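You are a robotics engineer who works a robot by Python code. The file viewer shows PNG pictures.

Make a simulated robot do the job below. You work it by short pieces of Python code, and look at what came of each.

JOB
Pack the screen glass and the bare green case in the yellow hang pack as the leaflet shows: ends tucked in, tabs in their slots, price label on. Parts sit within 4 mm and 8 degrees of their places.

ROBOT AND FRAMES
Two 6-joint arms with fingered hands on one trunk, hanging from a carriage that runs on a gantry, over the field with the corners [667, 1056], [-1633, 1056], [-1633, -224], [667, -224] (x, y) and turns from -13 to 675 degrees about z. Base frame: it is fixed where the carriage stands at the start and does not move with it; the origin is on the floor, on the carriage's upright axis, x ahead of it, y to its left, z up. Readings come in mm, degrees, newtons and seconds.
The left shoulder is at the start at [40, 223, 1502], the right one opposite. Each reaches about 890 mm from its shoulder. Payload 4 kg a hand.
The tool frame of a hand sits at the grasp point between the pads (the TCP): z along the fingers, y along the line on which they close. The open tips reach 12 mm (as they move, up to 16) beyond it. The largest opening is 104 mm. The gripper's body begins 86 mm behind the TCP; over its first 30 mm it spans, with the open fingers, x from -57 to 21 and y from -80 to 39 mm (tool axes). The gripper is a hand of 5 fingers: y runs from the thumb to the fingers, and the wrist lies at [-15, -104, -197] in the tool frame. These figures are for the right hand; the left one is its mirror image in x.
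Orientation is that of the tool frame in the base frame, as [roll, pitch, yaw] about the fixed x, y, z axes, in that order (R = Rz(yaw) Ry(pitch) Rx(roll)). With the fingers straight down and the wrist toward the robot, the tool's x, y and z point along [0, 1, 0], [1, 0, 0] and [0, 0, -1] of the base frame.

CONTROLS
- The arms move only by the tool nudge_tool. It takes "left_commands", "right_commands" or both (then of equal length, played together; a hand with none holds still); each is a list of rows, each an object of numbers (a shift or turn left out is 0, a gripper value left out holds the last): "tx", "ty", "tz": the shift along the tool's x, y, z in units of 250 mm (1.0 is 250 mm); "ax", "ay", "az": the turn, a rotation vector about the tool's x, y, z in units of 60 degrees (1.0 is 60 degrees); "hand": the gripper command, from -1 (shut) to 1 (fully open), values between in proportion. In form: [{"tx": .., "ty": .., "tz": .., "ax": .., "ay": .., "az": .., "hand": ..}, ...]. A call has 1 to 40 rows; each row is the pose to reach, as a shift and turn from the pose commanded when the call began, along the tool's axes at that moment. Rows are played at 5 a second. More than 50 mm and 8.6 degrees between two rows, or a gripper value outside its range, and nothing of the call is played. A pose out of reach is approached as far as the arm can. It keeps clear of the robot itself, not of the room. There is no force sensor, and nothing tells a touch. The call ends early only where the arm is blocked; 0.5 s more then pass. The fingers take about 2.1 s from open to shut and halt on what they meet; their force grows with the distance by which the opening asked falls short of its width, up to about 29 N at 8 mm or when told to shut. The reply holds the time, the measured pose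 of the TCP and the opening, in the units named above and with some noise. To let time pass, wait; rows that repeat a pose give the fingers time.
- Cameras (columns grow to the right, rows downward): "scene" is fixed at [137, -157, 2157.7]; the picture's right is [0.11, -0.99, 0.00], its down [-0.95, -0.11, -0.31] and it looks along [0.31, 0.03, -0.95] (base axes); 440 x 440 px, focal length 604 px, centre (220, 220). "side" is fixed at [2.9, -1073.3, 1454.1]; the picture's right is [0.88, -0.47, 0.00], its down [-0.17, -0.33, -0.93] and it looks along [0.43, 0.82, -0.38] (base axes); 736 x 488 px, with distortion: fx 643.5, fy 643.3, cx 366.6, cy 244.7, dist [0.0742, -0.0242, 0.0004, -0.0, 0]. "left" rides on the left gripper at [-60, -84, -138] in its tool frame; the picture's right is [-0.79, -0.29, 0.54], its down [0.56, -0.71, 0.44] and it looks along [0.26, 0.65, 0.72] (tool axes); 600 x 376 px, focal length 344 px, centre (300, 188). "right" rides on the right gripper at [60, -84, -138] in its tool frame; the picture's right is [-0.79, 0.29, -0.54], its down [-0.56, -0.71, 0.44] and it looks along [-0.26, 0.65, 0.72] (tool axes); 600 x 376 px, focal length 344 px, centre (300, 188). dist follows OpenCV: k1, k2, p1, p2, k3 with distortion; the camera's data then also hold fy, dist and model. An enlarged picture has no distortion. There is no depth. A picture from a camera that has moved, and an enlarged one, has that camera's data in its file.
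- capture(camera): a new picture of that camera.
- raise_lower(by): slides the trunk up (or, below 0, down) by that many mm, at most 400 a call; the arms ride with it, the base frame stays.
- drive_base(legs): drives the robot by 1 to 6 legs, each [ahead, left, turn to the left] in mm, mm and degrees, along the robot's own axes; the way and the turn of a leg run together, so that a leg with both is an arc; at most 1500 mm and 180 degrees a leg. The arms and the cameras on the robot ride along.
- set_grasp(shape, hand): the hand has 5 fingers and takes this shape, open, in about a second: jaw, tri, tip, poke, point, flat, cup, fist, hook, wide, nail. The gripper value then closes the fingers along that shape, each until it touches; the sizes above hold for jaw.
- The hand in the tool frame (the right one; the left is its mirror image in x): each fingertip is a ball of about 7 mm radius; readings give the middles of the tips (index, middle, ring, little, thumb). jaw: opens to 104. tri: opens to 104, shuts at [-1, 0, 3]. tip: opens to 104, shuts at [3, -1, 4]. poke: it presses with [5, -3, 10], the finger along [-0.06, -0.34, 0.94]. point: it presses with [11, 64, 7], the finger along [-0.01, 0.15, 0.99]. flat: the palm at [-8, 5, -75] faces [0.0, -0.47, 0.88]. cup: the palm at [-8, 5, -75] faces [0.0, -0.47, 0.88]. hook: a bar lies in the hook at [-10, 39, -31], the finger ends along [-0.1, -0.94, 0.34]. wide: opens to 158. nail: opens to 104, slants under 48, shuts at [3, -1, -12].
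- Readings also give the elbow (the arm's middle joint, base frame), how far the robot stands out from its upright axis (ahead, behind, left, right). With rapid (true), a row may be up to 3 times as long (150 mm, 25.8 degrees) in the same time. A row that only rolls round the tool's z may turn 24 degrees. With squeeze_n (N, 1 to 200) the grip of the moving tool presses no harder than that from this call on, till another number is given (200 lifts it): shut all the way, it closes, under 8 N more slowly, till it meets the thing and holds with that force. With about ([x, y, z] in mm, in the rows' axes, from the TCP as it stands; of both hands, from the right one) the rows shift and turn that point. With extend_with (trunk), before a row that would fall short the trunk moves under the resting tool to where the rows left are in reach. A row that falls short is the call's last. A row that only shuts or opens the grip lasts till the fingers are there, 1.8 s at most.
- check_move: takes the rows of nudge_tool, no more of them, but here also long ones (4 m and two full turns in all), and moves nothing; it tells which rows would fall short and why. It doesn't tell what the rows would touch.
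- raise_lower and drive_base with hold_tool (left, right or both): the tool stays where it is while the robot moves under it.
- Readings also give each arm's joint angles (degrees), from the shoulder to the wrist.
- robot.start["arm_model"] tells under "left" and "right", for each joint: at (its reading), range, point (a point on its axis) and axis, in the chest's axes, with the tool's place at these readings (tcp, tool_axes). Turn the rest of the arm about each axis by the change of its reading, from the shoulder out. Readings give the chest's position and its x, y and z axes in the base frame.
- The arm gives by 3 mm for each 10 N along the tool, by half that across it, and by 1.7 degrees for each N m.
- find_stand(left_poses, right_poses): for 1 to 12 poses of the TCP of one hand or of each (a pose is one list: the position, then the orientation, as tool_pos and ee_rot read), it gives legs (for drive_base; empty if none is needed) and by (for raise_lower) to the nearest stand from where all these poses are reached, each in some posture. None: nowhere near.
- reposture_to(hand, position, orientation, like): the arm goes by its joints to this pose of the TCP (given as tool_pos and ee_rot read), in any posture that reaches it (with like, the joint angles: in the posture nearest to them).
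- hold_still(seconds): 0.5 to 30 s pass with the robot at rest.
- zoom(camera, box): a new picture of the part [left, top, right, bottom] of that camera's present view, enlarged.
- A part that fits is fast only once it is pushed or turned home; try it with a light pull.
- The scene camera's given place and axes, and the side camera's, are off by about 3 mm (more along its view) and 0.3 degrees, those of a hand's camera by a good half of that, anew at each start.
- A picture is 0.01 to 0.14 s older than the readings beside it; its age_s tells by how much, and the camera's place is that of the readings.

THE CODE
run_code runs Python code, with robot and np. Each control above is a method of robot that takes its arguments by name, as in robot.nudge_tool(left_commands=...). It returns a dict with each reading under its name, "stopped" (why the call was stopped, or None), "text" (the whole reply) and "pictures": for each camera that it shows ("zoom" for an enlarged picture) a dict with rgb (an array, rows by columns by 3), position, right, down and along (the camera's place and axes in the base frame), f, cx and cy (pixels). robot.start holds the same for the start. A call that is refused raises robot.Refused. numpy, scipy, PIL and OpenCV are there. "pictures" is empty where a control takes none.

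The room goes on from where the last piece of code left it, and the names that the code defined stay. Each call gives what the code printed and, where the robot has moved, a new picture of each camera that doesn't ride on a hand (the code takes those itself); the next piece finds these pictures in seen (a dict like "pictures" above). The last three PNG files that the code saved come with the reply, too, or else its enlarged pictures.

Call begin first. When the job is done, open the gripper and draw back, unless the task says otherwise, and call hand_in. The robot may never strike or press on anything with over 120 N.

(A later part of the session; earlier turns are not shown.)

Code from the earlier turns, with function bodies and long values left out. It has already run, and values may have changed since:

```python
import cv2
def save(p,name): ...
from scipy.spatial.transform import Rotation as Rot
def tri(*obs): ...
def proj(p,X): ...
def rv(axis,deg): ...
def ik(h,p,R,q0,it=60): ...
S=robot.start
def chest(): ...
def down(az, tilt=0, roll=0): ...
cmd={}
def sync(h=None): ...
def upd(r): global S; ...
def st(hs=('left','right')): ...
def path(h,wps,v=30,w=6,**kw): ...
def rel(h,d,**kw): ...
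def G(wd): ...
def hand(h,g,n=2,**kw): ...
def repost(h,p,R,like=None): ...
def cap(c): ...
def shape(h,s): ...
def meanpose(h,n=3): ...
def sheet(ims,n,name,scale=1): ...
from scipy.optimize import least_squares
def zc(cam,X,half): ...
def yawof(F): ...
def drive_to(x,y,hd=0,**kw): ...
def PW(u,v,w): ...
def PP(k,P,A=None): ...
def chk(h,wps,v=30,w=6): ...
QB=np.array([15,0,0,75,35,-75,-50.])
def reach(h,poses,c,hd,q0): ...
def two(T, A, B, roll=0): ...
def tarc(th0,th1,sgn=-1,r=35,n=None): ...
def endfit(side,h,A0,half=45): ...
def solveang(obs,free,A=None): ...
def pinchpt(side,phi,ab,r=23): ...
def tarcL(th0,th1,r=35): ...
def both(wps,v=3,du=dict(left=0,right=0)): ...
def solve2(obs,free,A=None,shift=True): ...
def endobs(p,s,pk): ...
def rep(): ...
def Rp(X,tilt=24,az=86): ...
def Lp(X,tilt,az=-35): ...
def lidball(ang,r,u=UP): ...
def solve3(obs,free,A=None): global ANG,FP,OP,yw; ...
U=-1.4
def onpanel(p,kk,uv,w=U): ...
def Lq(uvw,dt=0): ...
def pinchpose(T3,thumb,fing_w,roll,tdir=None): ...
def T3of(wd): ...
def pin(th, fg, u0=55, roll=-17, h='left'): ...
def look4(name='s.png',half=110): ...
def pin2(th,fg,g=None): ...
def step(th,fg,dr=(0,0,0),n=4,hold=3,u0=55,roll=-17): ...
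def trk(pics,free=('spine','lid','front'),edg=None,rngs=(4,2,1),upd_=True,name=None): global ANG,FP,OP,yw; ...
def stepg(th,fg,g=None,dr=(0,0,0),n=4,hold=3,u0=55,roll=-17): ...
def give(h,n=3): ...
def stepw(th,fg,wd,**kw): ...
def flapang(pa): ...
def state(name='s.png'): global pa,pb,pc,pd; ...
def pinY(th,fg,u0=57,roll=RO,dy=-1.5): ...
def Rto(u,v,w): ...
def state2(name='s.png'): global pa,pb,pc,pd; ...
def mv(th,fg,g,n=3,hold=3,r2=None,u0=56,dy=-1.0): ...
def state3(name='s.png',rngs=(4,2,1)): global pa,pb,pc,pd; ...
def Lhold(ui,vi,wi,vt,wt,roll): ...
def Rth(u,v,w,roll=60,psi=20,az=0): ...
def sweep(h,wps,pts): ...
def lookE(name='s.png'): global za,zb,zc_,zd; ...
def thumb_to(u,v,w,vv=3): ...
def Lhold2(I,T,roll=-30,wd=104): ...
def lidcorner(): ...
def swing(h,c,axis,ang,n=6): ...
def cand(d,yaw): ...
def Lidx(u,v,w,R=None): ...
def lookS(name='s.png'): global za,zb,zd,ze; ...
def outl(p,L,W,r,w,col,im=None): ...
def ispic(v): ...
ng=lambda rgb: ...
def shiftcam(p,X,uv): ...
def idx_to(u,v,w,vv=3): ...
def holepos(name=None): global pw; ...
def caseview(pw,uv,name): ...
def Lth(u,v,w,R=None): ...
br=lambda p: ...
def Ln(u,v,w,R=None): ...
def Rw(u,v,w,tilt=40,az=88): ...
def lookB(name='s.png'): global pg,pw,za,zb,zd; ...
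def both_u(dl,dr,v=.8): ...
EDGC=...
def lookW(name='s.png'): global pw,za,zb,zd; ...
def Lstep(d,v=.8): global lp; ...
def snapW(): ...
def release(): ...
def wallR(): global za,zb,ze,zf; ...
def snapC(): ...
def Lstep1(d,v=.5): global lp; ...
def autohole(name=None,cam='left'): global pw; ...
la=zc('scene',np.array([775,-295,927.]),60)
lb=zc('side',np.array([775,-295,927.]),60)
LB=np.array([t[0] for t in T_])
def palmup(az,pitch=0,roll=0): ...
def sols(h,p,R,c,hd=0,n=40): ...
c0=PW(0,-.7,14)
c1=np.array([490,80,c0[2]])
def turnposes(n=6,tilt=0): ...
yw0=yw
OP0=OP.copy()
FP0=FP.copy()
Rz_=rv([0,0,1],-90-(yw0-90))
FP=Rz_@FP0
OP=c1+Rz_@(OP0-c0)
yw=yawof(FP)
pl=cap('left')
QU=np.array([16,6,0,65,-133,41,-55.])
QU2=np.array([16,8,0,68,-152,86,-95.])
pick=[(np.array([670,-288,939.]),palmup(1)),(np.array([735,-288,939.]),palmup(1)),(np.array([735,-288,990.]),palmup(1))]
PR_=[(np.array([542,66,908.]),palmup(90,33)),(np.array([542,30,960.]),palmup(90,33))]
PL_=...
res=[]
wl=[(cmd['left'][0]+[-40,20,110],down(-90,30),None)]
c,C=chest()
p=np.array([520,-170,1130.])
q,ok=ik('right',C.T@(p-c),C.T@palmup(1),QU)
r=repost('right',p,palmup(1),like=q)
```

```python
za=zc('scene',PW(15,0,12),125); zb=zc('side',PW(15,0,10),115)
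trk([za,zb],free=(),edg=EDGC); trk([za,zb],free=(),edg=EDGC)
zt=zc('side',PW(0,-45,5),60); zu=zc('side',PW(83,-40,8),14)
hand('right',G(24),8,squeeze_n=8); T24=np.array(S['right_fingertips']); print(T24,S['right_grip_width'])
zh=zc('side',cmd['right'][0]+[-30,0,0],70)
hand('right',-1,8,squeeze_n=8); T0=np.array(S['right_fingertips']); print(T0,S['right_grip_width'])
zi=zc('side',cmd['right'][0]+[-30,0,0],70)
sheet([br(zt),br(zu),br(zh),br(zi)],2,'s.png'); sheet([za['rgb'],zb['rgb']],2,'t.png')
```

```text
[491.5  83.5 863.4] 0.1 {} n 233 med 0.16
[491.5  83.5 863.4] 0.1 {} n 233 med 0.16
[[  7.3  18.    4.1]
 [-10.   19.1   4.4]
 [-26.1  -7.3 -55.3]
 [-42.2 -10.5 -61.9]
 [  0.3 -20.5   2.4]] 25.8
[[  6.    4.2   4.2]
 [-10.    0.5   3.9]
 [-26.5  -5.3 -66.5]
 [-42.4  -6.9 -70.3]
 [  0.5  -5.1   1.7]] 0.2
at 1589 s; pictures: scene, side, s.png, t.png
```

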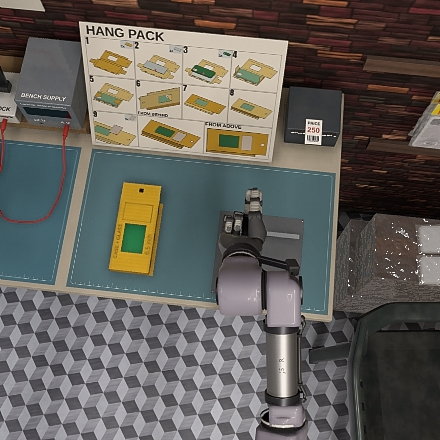

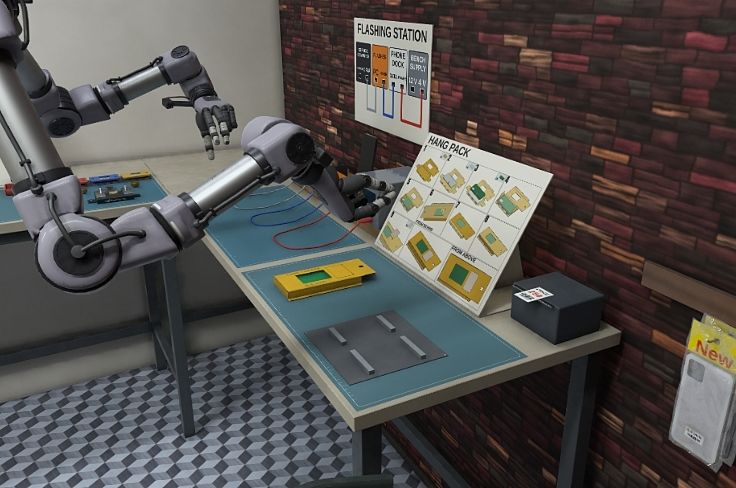

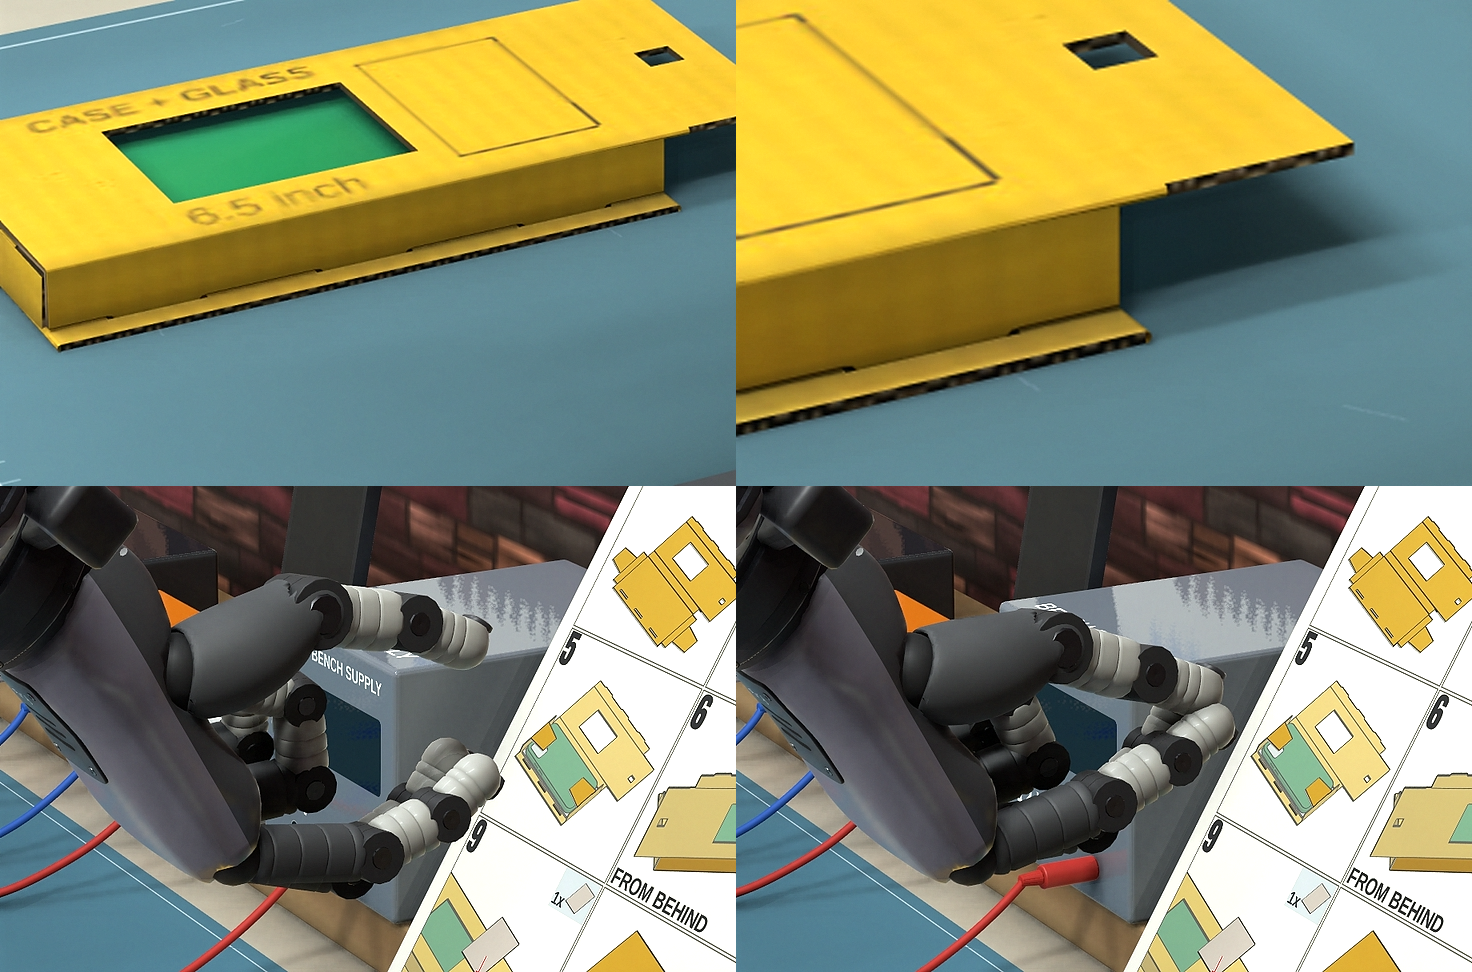

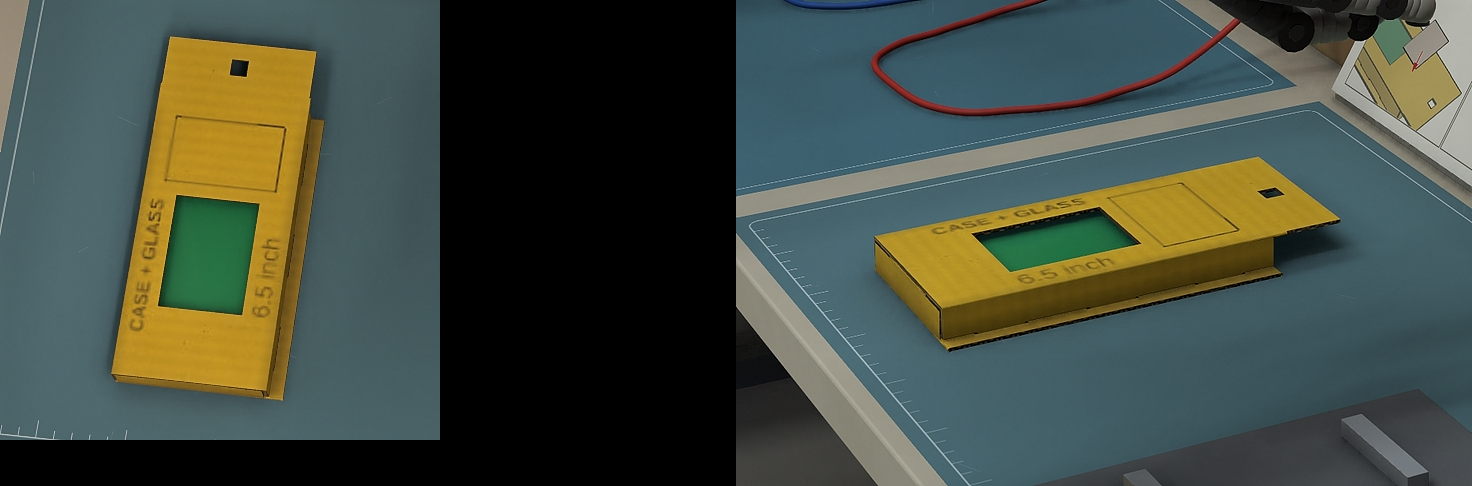

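```python
print(tri((la,447/1.2,365/1.2),(lb,(1380-883.2)/1.2,350/1.2)),tri((la,11/1.2,328/1.2),(lb,(1045-883.2)/1.2,161/1.2)))
hand('right',G(24),8)
PC=np.array([-1.2,-1.0,3.2])
lc=LB.mean(0); ld=(LB[0]+LB[1]-LB[2]-LB[3]); ld[2]=0; ld/=np.linalg.norm(ld); laz=np.degrees(np.arctan2(ld[1],ld[0])); print(lc,laz)
Rk=palmup(laz,8)
def Pk(s,dy=0,dz=0): return (lc+ld*(s-30)+np.array([-ld[1],ld[0],0])*dy+[0,0,dz]-Rk@PC,Rk)
rel('right',[-40,-100,0],v=25)
drive_to(60,130,0)
upd(robot.raise_lower(by=-70)); sync(); st()
wps=[(*Pk(-90,0,60),None),(*Pk(-45,0,0),None)]
assert chk('right',wps+[(*Pk(8),None)])
path('right',wps,v=20); st('right')
pr=cap('right'); zb=zc('side',lc+[-45,0,0],60); sheet([pr['rgb'],zb['rgb']],2,'s.png')
```

```text
(array([ 748.65, -336.64,  938.82]), [0.1, 0.1]) (array([ 747.24, -237.9 ,  938.25]), [0.1, 0.1])
[ 753.83 -287.22  939.39] 0.9928923902635293
base [57.0, 130.2, -0.5] [59.8, 130.9, 1439.4]
left t 1595.8 p [ 506.9  375.7 1036.3] rpy [150.3  -0.1   0.5] w 102.0 err [0. 0. 0.] [0. 0. 0.] q [ 15.  37.   0. 100. 105. -92. -67.]
right t 1595.8 p [ 612.8 -269.4 1061.1] rpy [-89.8   0.3 -89. ] w 23.4 err [0. 0. 0.] [0. 0. 0.] q [  -2.   50.    0.  106. -141.   47.   15.]
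right margin 23.8 end q [  22.   28.    0.   62. -140.   44.  -20.]
right t 1597.9 p [ 674.5 -288.8  937.2] rpy [-97.9  -0.1 -88.9] w 23.4 err [-1.05  0.98 -1.64] [-0.1  -0.1   0.11] q [  11.   32.    0.   76. -139.   44.  -14.]
at 1598 s; pictures: scene, side, s.png
```

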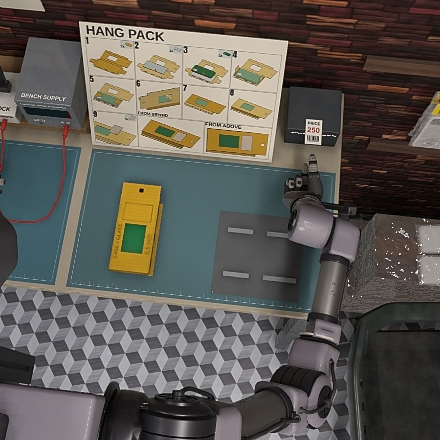

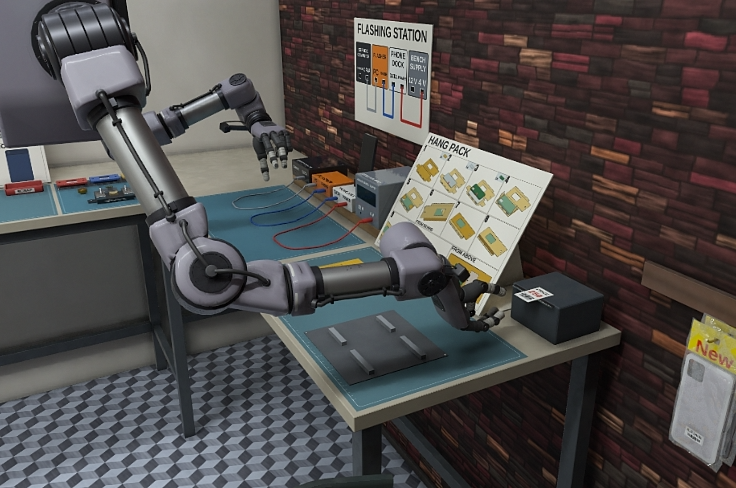

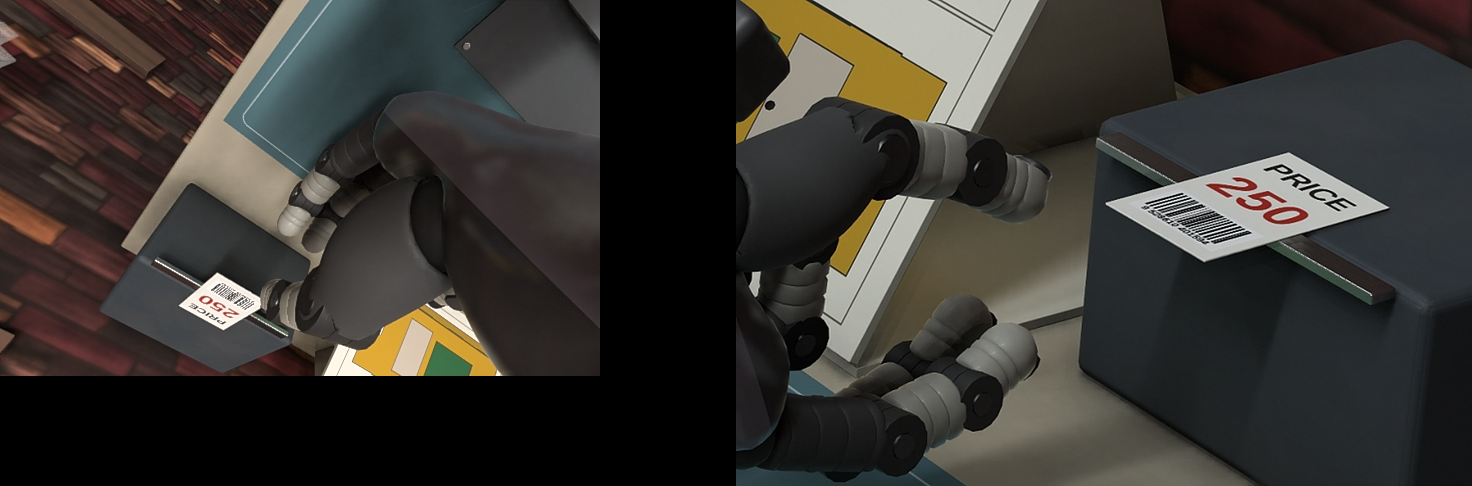

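```python
path('right',[(*Pk(-12,0,1),None)],v=8); st('right')
def tipsm(h,n=3):
    p,R=meanpose(h,n); return np.array(S[h+'_fingertips'])@R.T+p
T=tipsm('right')[[0,1,4]]; print(T)
def circ(p,X,r=6.8,pts=None):
    im=np.ascontiguousarray(br(p))
    for x in X:
        uv=proj(p,x[None])[0]; rr=r*p['f']/((x-p['position'])@p['along']); cv2.circle(im,(int(uv[0]*8),int(uv[1]*8)),int(rr*8),(255,0,0),1,cv2.LINE_AA,3)
    if pts is not None:
        uv=proj(p,pts); cv2.polylines(im,[(uv*8).astype(np.int32)],True,(0,255,0),1,cv2.LINE_AA,3)
    return im
X=lc+[-25,0,0]; za=zc('scene',X,45); zb=zc('side',X,40); zd=zc('right',X,45)
sheet([circ(za,T,pts=LB),circ(zb,T,pts=LB),circ(zd,T,pts=LB)],2,'s.png')
```

```text
right t 1599.3 p [ 707.5 -287.4  940.2] rpy [-98.   -0.1 -88.8] w 23.4 err [-1.05  1.81  0.36] [-0.1  -0.    0.21] q [  17.   29.    0.   68. -140.   44.  -18.]
[[ 709.62 -293.56  921.45]
 [ 708.64 -277.28  920.4 ]
 [ 713.54 -288.11  959.45]]
at 1601 s; pictures: scene, side, s.png
```

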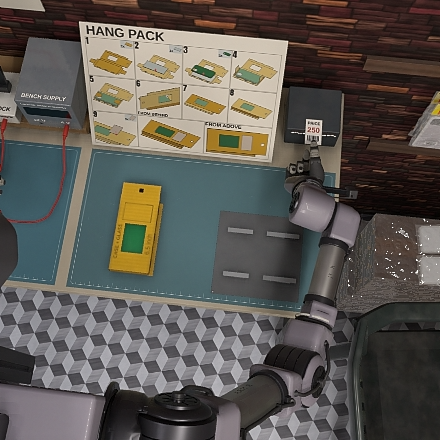

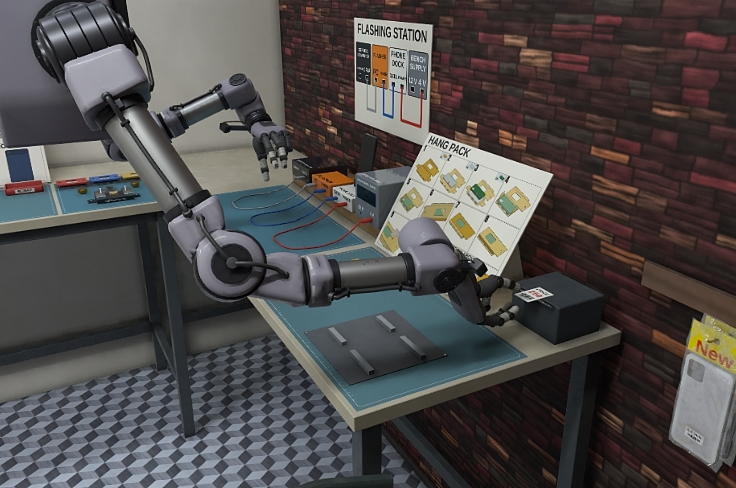

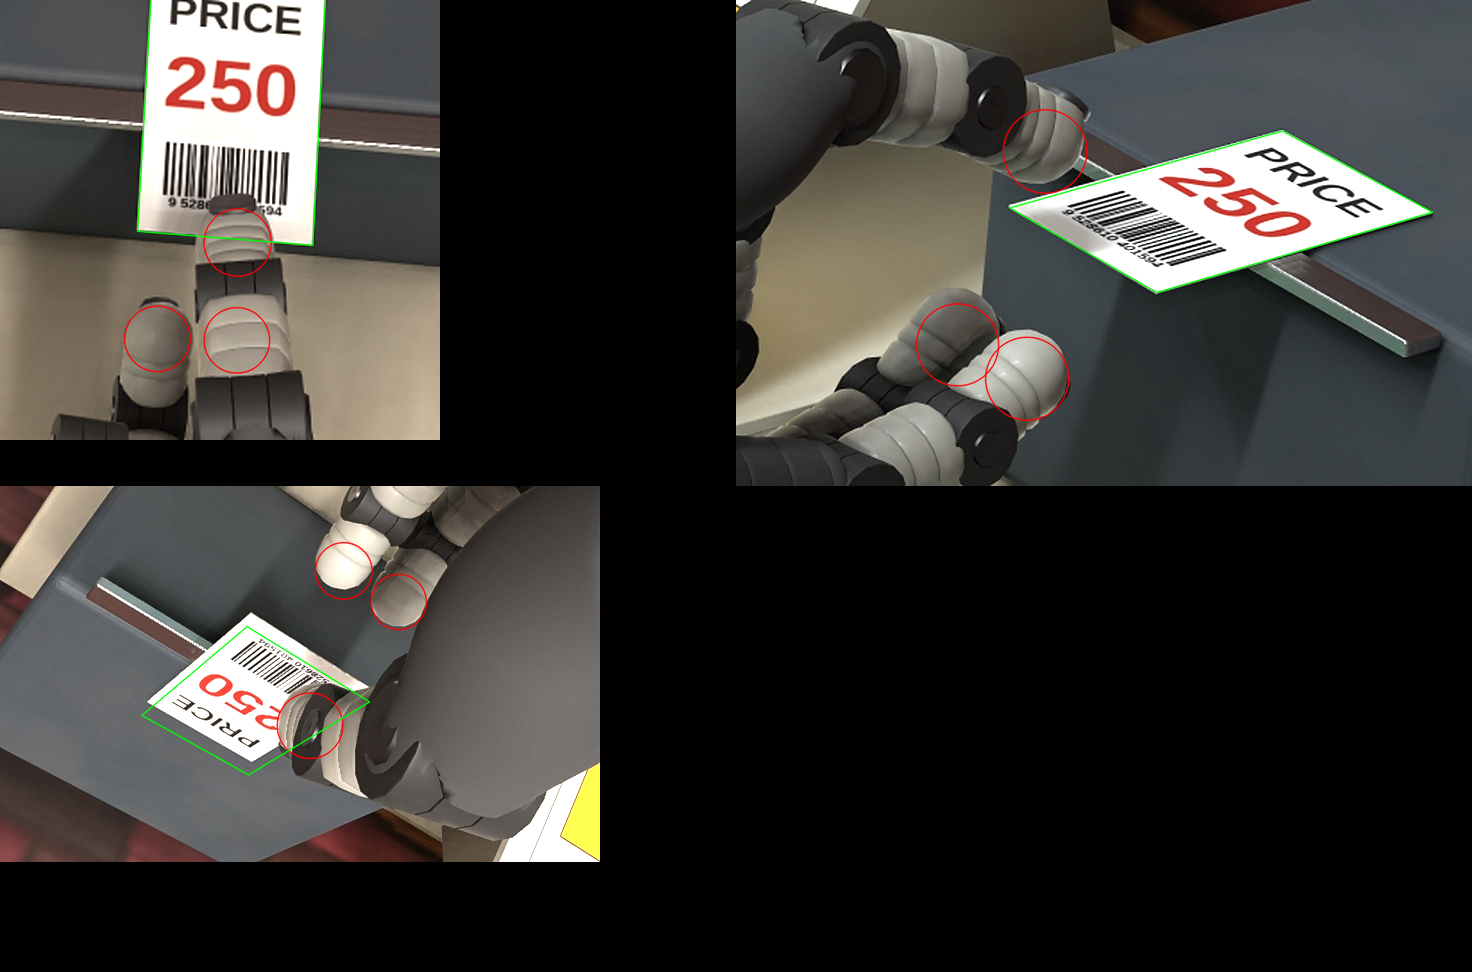

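```python
path('right',[(*Pk(9.5,-1.5,-.7),None)],v=3)
hand('right',G(12),6,squeeze_n=6)
T=tipsm('right')[[0,1,4]]; print(T,S['right_grip_width'])
X=lc+[-18,0,0]; za=zc('scene',X,40); zb=zc('side',X,35); zd=zc('right',X,45)
sheet([circ(za,T,pts=LB),circ(zb,T,pts=LB),circ(zd,T,pts=LB)],2,'s.png')
```

```text
[[ 730.93 -295.58  924.01]
 [ 729.57 -278.41  923.11]
 [ 734.18 -288.77  950.89]] 12.1
at 1606 s; pictures: scene, side, s.png
```

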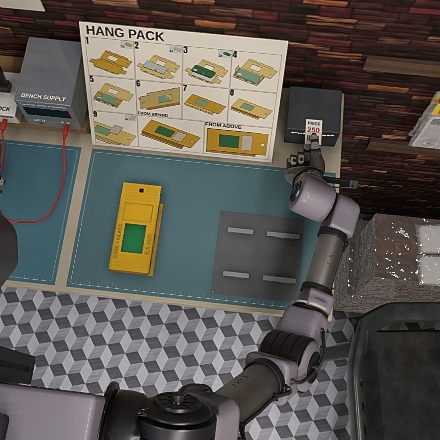

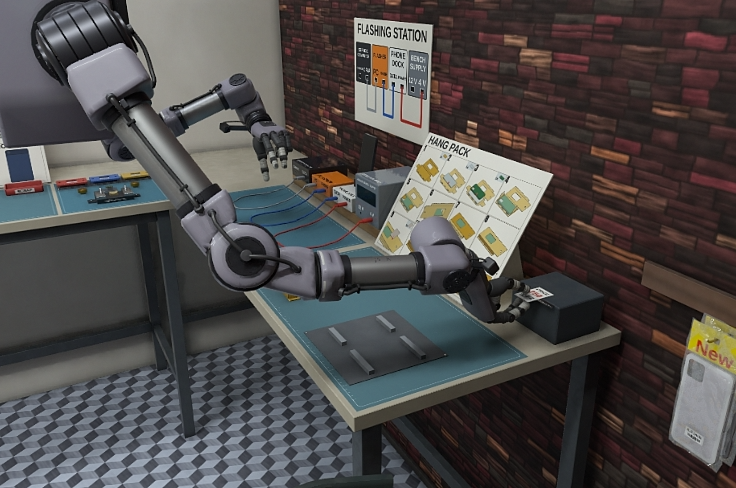

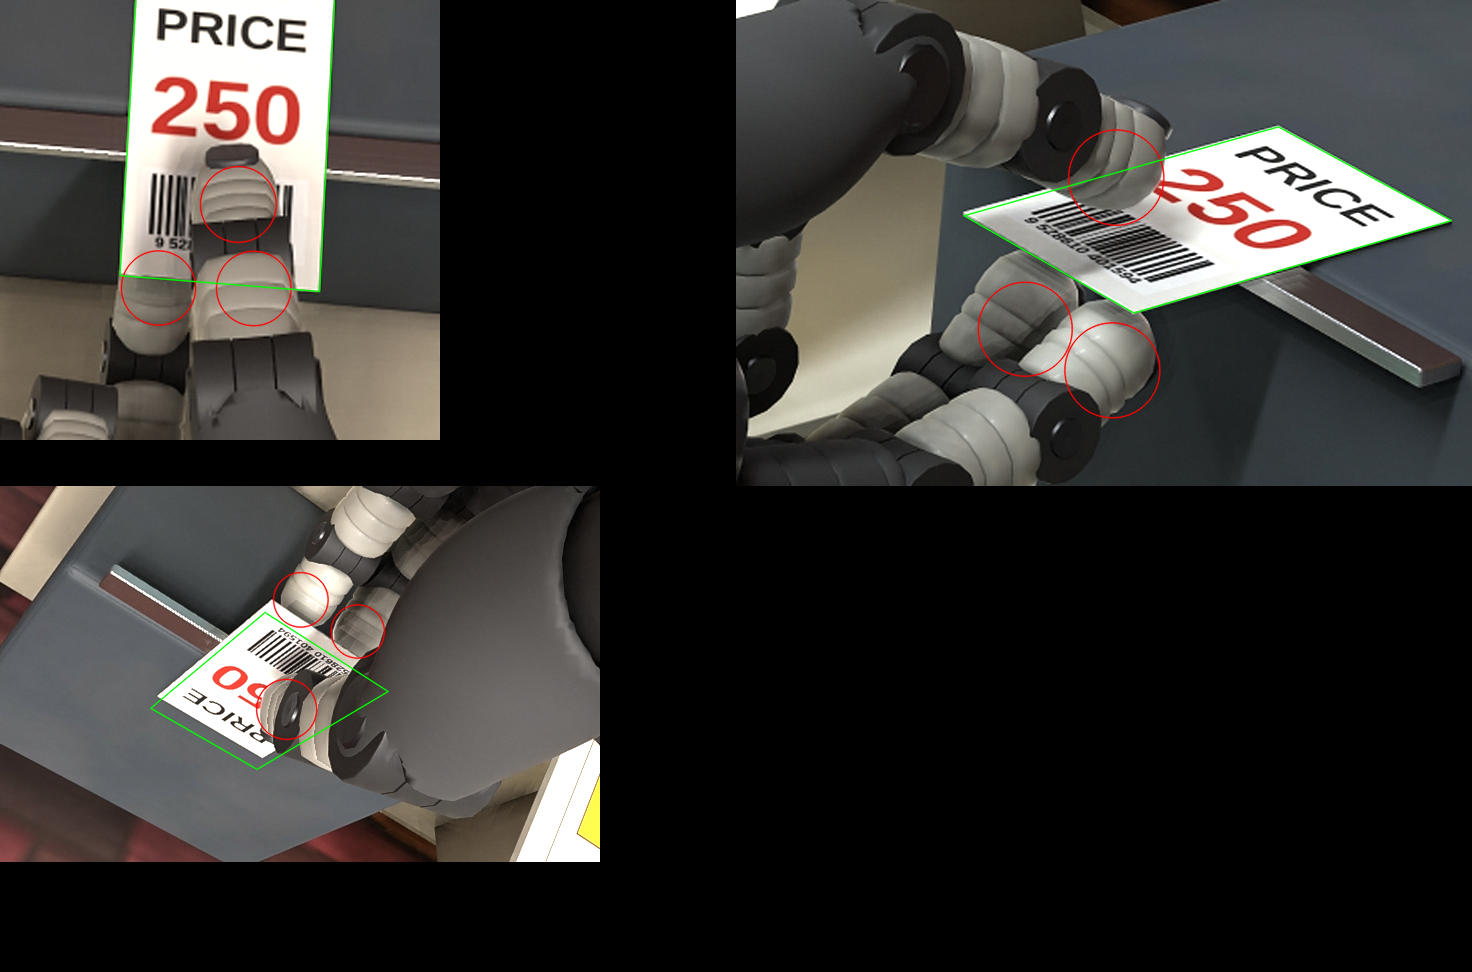

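```python
path('right',[(*Pk(11,-1.5,-.5),None)],v=1.5)
hand('right',-1,8,squeeze_n=6)
T=tipsm('right')[[0,1,4]]; print(T,S['right_grip_width'],S['right_fingertips'])
X=lc+[-10,0,0]; za=zc('scene',X,40); zb=zc('side',X,35); zd=zc('right',X,45)
sheet([circ(za,T,pts=LB),circ(zb,T,pts=LB),circ(zd,T,pts=LB)],2,'s.png')
```

```text
[[ 733.65 -296.62  931.65]
 [ 733.5  -279.72  930.69]
 [ 733.76 -290.6   942.61]] 0.1 [[6.5, 5.3, 3.7], [-10.4, 6.2, 4.0], [-26.4, -5.2, -65.0], [-43.1, -8.0, -69.9], [0.5, -5.6, 2.4]]
at 1611 s; pictures: scene, side, s.png
```

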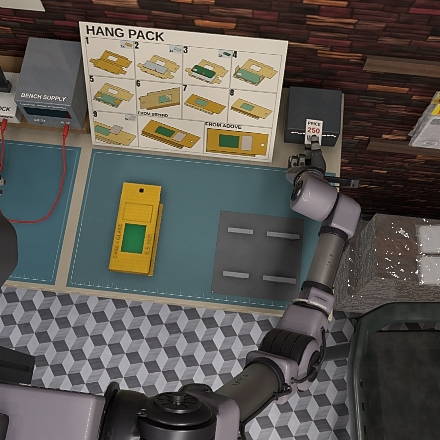

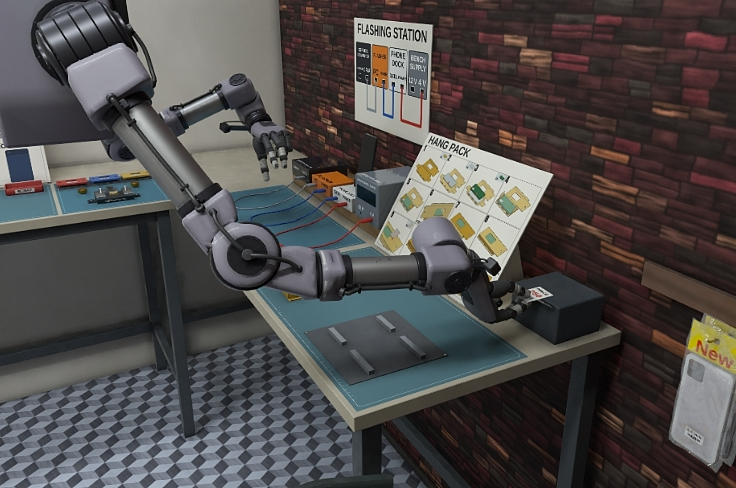

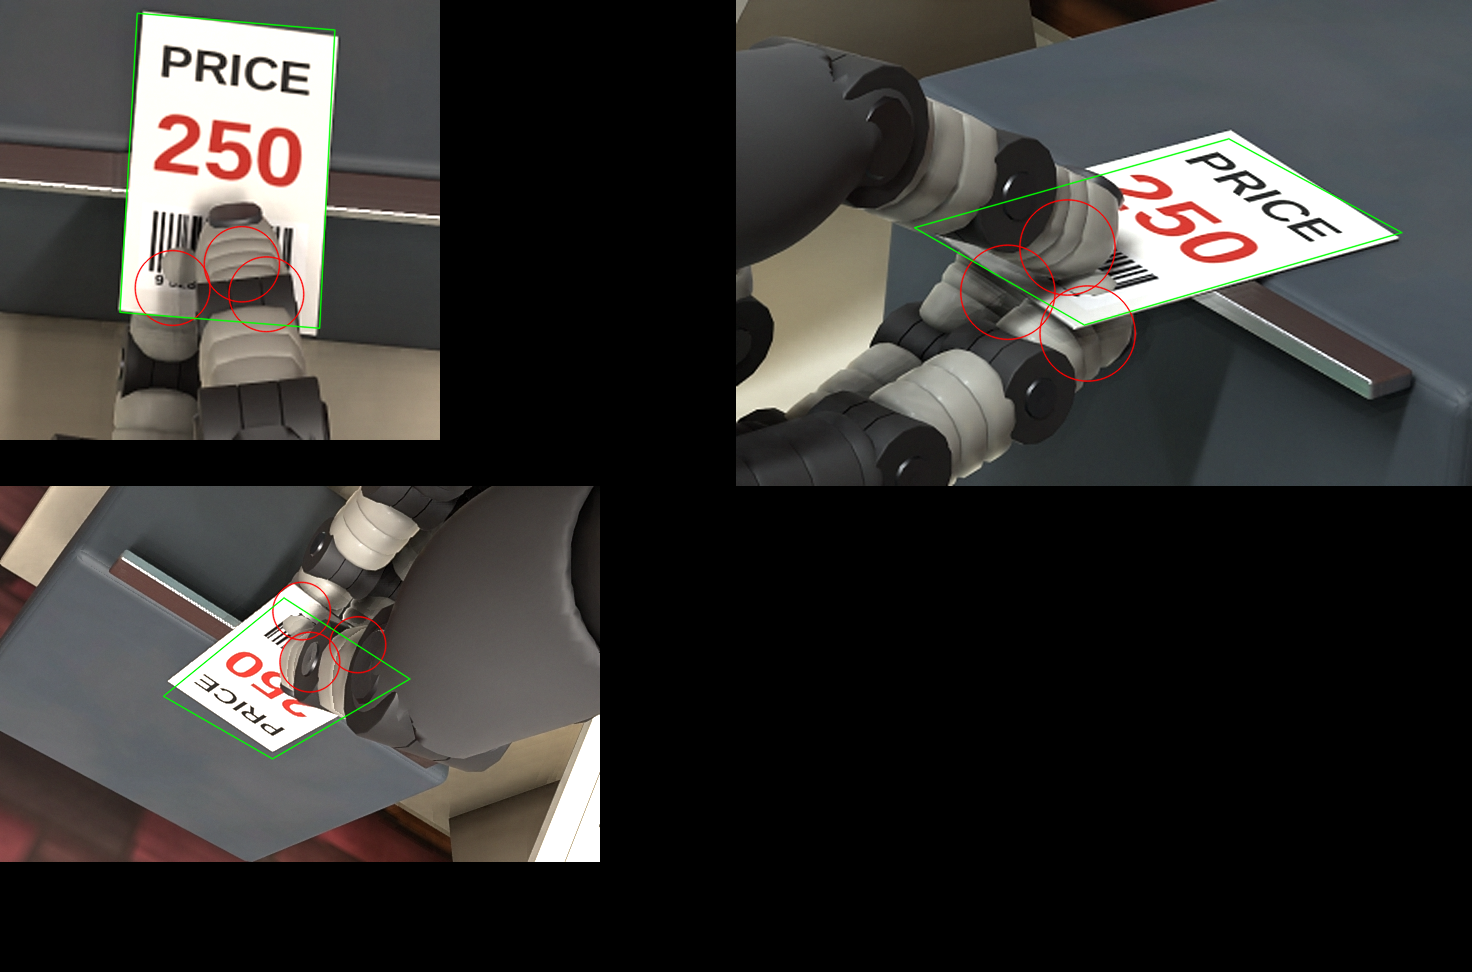

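```python
path('right',[(*Pk(10,-1.5,4),None)],v=1); zb1=zc('side',lc+[-5,0,0],40)
path('right',[(*Pk(8,-1.5,12),None)],v=1.5); zb2=zc('side',lc+[-5,0,5],40); za=zc('scene',lc+[-5,0,10],45); zd=zc('right',lc+[0,0,12],40)
print(S['right_fingertips'],S['right_grip_width'])
sheet([zb1['rgb'],zb2['rgb'],za['rgb'],zd['rgb']],2,'s.png')
```

```text
[[6.5, 5.3, 3.7], [-10.0, 4.8, 3.6], [-26.4, -5.2, -65.0], [-43.1, -8.0, -69.9], [0.5, -5.6, 2.4]] 0.1
at 1613 s; pictures: scene, side, s.png
```

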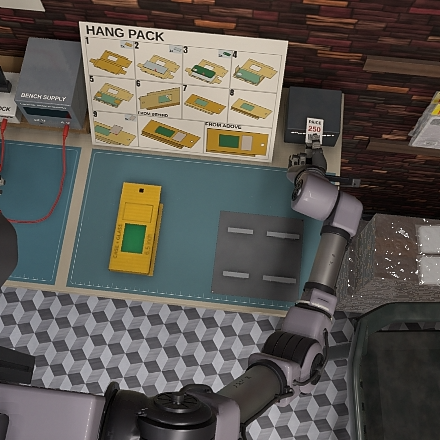

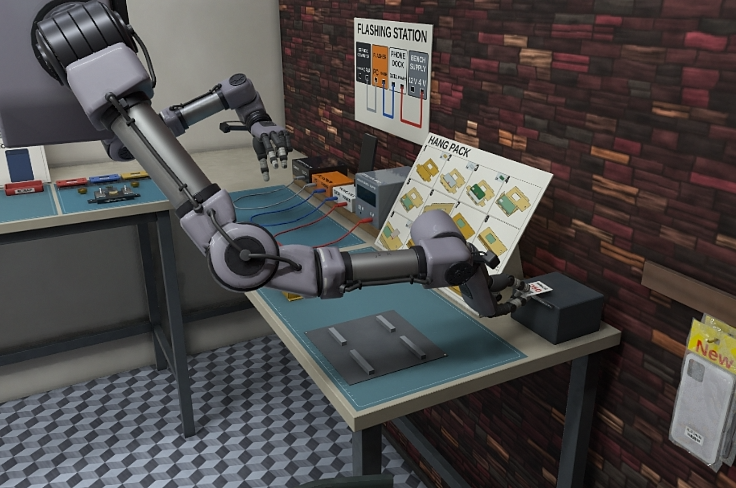

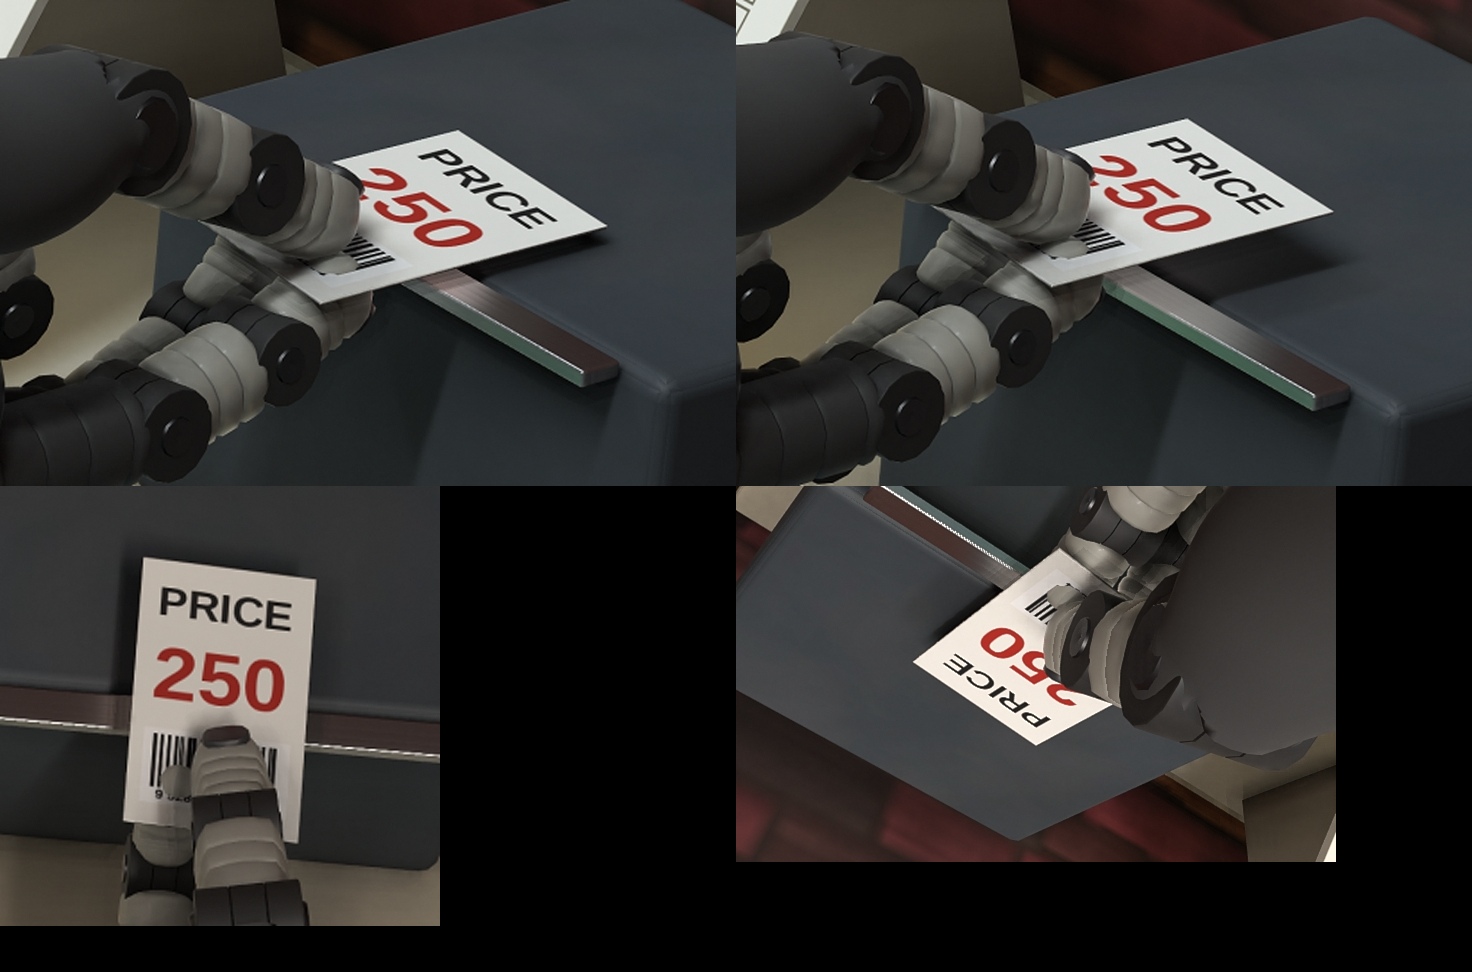

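```python
wps=[(*Pk(-20,-1.5,30),None),(*Pk(-100,0,50),None)]
assert chk('right',wps); path('right',wps,v=12)
upd(robot.raise_lower(by=50)); sync()
drive_to(20,120,0); st()
wps=[(np.array([560,-150,1020.]),palmup(45,20),None),(np.array([542,0,990.]),palmup(90,30),None)]
assert chk('right',wps,v=15,w=4); path('right',wps,v=15,w=4); st('right')
X=cmd['right'][0]+cmd['right'][1]@np.array([0,0,25]); za=zc('scene',X,50); zb=zc('side',X,45); zd=zc('right',X,45); pr=cap('right')
sheet([za['rgb'],zb['rgb'],zd['rgb'],pr['rgb']],2,'s.png')
```

```text
right margin 23.5 end q [   1.   43.    0.   93. -137.   49.    1.]
base [19.2, 118.1, -0.4] [19.3, 120.1, 1418.9]
left t 1618.0 p [ 467.   366.8 1084.5] rpy [150.3   0.    0.5] w 102.0 err [0. 0. 0.] [0. 0. 0.] q [ 15.  37.   0. 100. 105. -92. -67.]
right t 1618.0 p [ 581.9 -299.1 1038.1] rpy [-97.9  -0.1 -88.8] w 0.1 err [0. 0. 0.] [0. 0. 0.] q [   2.   43.    0.   94. -137.   49.    1.]
right margin 13.1 end q [  24.    9.    0.   78. -148.  102.  -87.]
right t 1623.2 p [541.8   2.9 990.2] rpy [-119.9   -0.1   -0.1] w 0.1 err [-0.2  2.9  0.2] [ 0.1 -0.1 -0.1] q [  24.    9.    0.   78. -148.  102.  -87.]
at 1623 s; pictures: scene, side, s.png
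```

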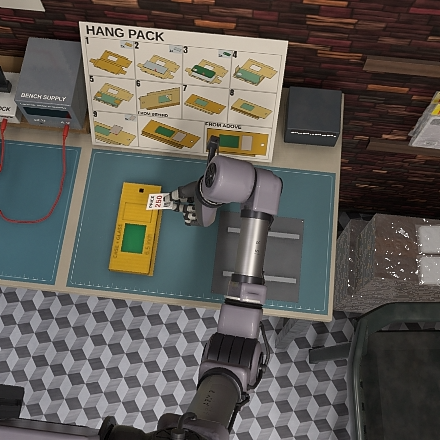

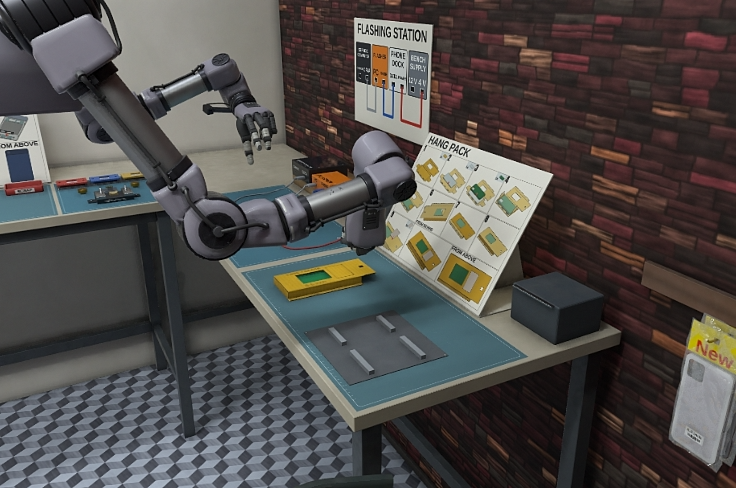

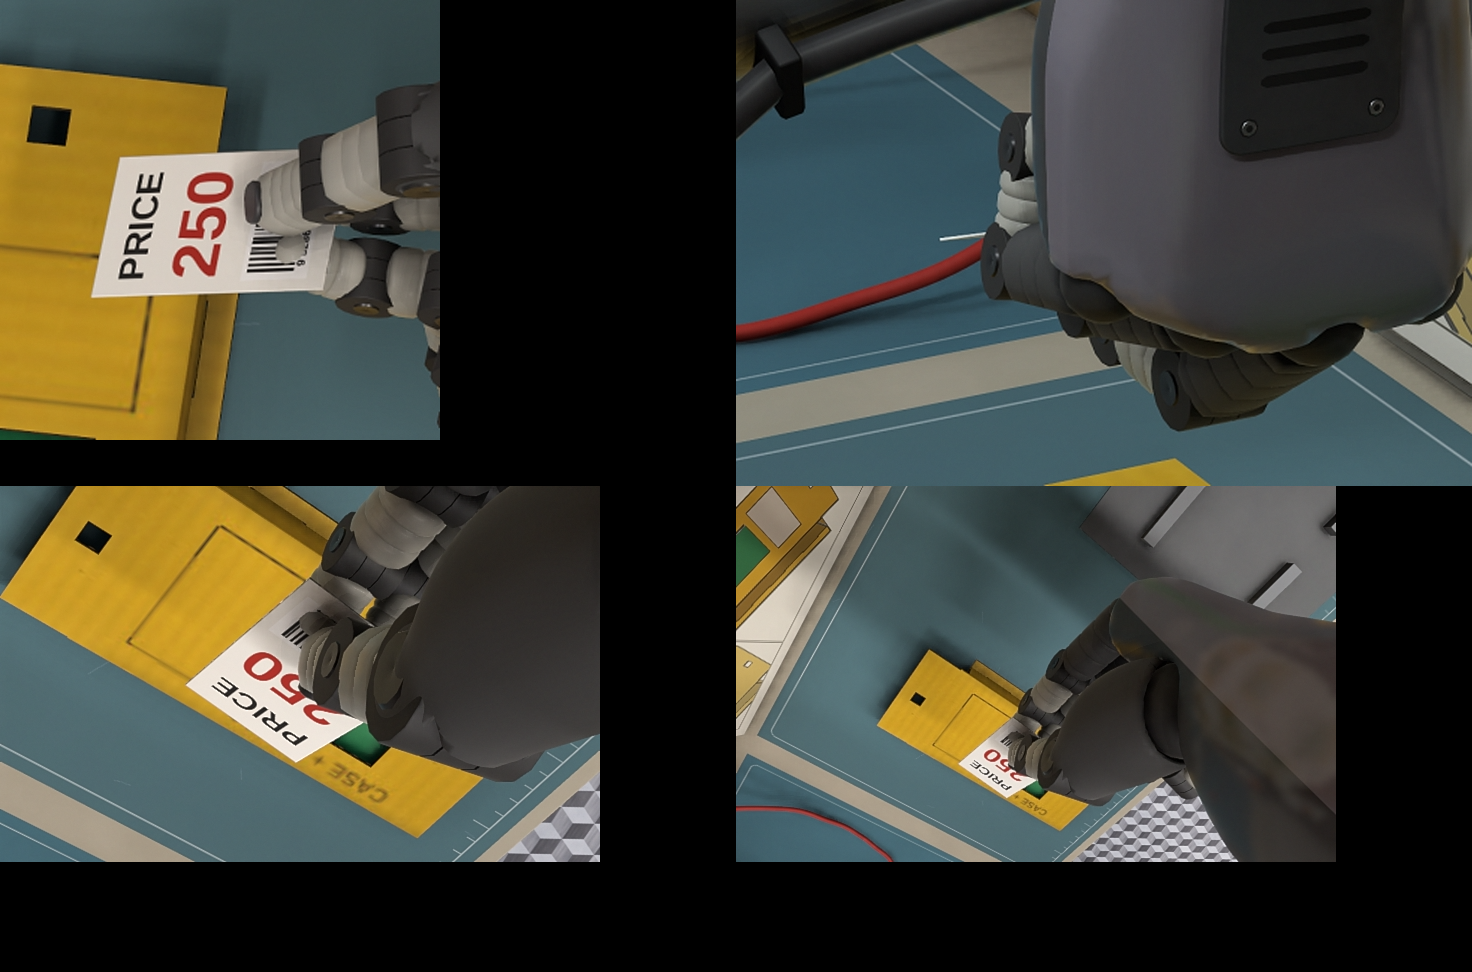

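```python
LM=np.array([[-18,29.85,0],[18,29.85,0],[18,-29.85,0],[-18,-29.85,0.]])  # TL,TR,BR,BL as read
def fitlabel(obs,O0,F0,wshift=1.0):
    def fn(y):
        F=Rot.from_rotvec(y[3:6]/30).as_matrix()@F0; X=O0+y[:3]+LM@F.T; r=[]
        for k,(p,idx,uv) in enumerate(obs):
            q=dict(p); q['position']=p['position']+y[6+3*k:9+3*k]
            r.append(((proj(q,X[idx])-np.array(uv,float))*(((X[idx]-p['position'])@p['along'])/p['f'])[:,None]).ravel()/.15)
            r.append(y[6+3*k:9+3*k]/(.3 if p['cam'] in('scene','side') else 2*wshift))
        return np.concatenate(r)
    s=least_squares(fn,np.zeros(6+3*len(obs))); y=s.x; F=Rot.from_rotvec(y[3:6]/30).as_matrix()@F0
    print('res',np.abs(s.fun).max().round(1),'shifts',y[6:].round(1)); return O0+y[:3],F
p,R=cmd['right']; F0=np.stack([R[:,0],R[:,2],-R[:,1]],1)
OL,FL=fitlabel([(za,[0,1,3],[[92,297],[119,157],[323,289]]),(zd,[0,1,2],[[297,276],[186,199],[311,93]])],p+R@[0,0,23],F0)
print(OL,FL.round(3)); LO=R.T@(OL-p); LF=R.T@FL; print('in hand',LO,Rot.from_matrix(F0.T@FL).as_rotvec(degrees=True))
FR=PP('lid',[[32.3,70.8,U],[71.2,70.8,U],[71.2,134,U],[32.3,134,U]]); print((FR-OP)@FP,FR.mean(0))
```

```text
res 1.5 shifts [ 0.  -0.  -0.  -0.5  0.   1. ]
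[540.66  21.1  981.09] [[ 1.   -0.01  0.08]
 [-0.02  0.93  0.37]
 [-0.08 -0.37  0.93]]
in hand [-1.34 -2.83 22.73] [8.35 4.69 0.76]
[[ 32.3   30.81  16.46]
 [ 71.2   30.81  16.46]
 [ 71.2  -32.39  16.34]
 [ 32.3  -32.39  16.34]] [543.25  82.81 879.8 ]
at 1623 s; pictures: none, as the robot has not moved
```

```python
UT,VT,WT=51.75,-.8,16.45
def Lab(th=22,du=0,dv=0,dw=0,yaw=0,roll=0):
    F=FP@rv([0,0,1],yaw)@rv([1,0,0],-th)@rv([0,1,0],roll); E=PW(UT+du,VT+29.85+dv,WT+dw); O=E-F[:,1]*29.85
    R=F@LF.T; return O-R@LO,R
wps=[(*Lab(22,0,-5,50),None),(*Lab(22,0,0,14),None)]
assert chk('right',wps+[(*Lab(22),None),(*Lab(22,0,-30,10),None)]); path('right',wps[:1],v=12,w=3); path('right',wps[1:],v=6); st('right')
shape('left','poke'); print(S['left_fingertips'],S['left_grip_width']); TK=np.array(S['left_fingertips'])
Rq=down(yw-90,45); print(((TK-TK[0])@Rq.T@FP).round(0))
def Lp(u,v,w): return PW(u,v,w)-Rq@TK[0],Rq
wl=[(*Lp(UT,110,130),None),(*Lp(UT,60,50),None)]
print(chk('left',wl+[(*Lp(UT,28,23),None),(*Lp(UT,-20,23),None)]))
X=PW(UT,5,25); za=zc('scene',X,50); zb=zc('side',X,45); zd=zc('right',X,45)
sheet([za['rgb'],zb['rgb'],zd['rgb']],2,'s.png')
```

```text
right margin 7.3 end q [  21.    4.    0.   68. -153.   86.  -95.]
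right t 1626.7 p [543.9  64.3 915.2] rpy [-120.1   -4.5    1.4] w 0.1 err [-0.5   0.34  1.02] [ 0.31  0.05 -0.03] q [  21.    1.    0.   70. -156.   87.  -94.]
[[-5.8, 3.1, 3.1], [10.2, -3.0, -44.9], [26.4, -7.3, -51.7], [41.6, -8.4, -56.5], [-10.0, -0.6, -37.8]] 0.0
[[ 0.  0.  0.]
 [16. 38. 30.]
 [32. 46. 31.]
 [47. 50. 34.]
 [-4. 32. 26.]]
ik fails at 11 [549.  132.  899.9] [  42.68   -0.04    0.     22.17   83.06  -85.87 -114.87]
False
at 1628 s; pictures: scene, side, s.png
```

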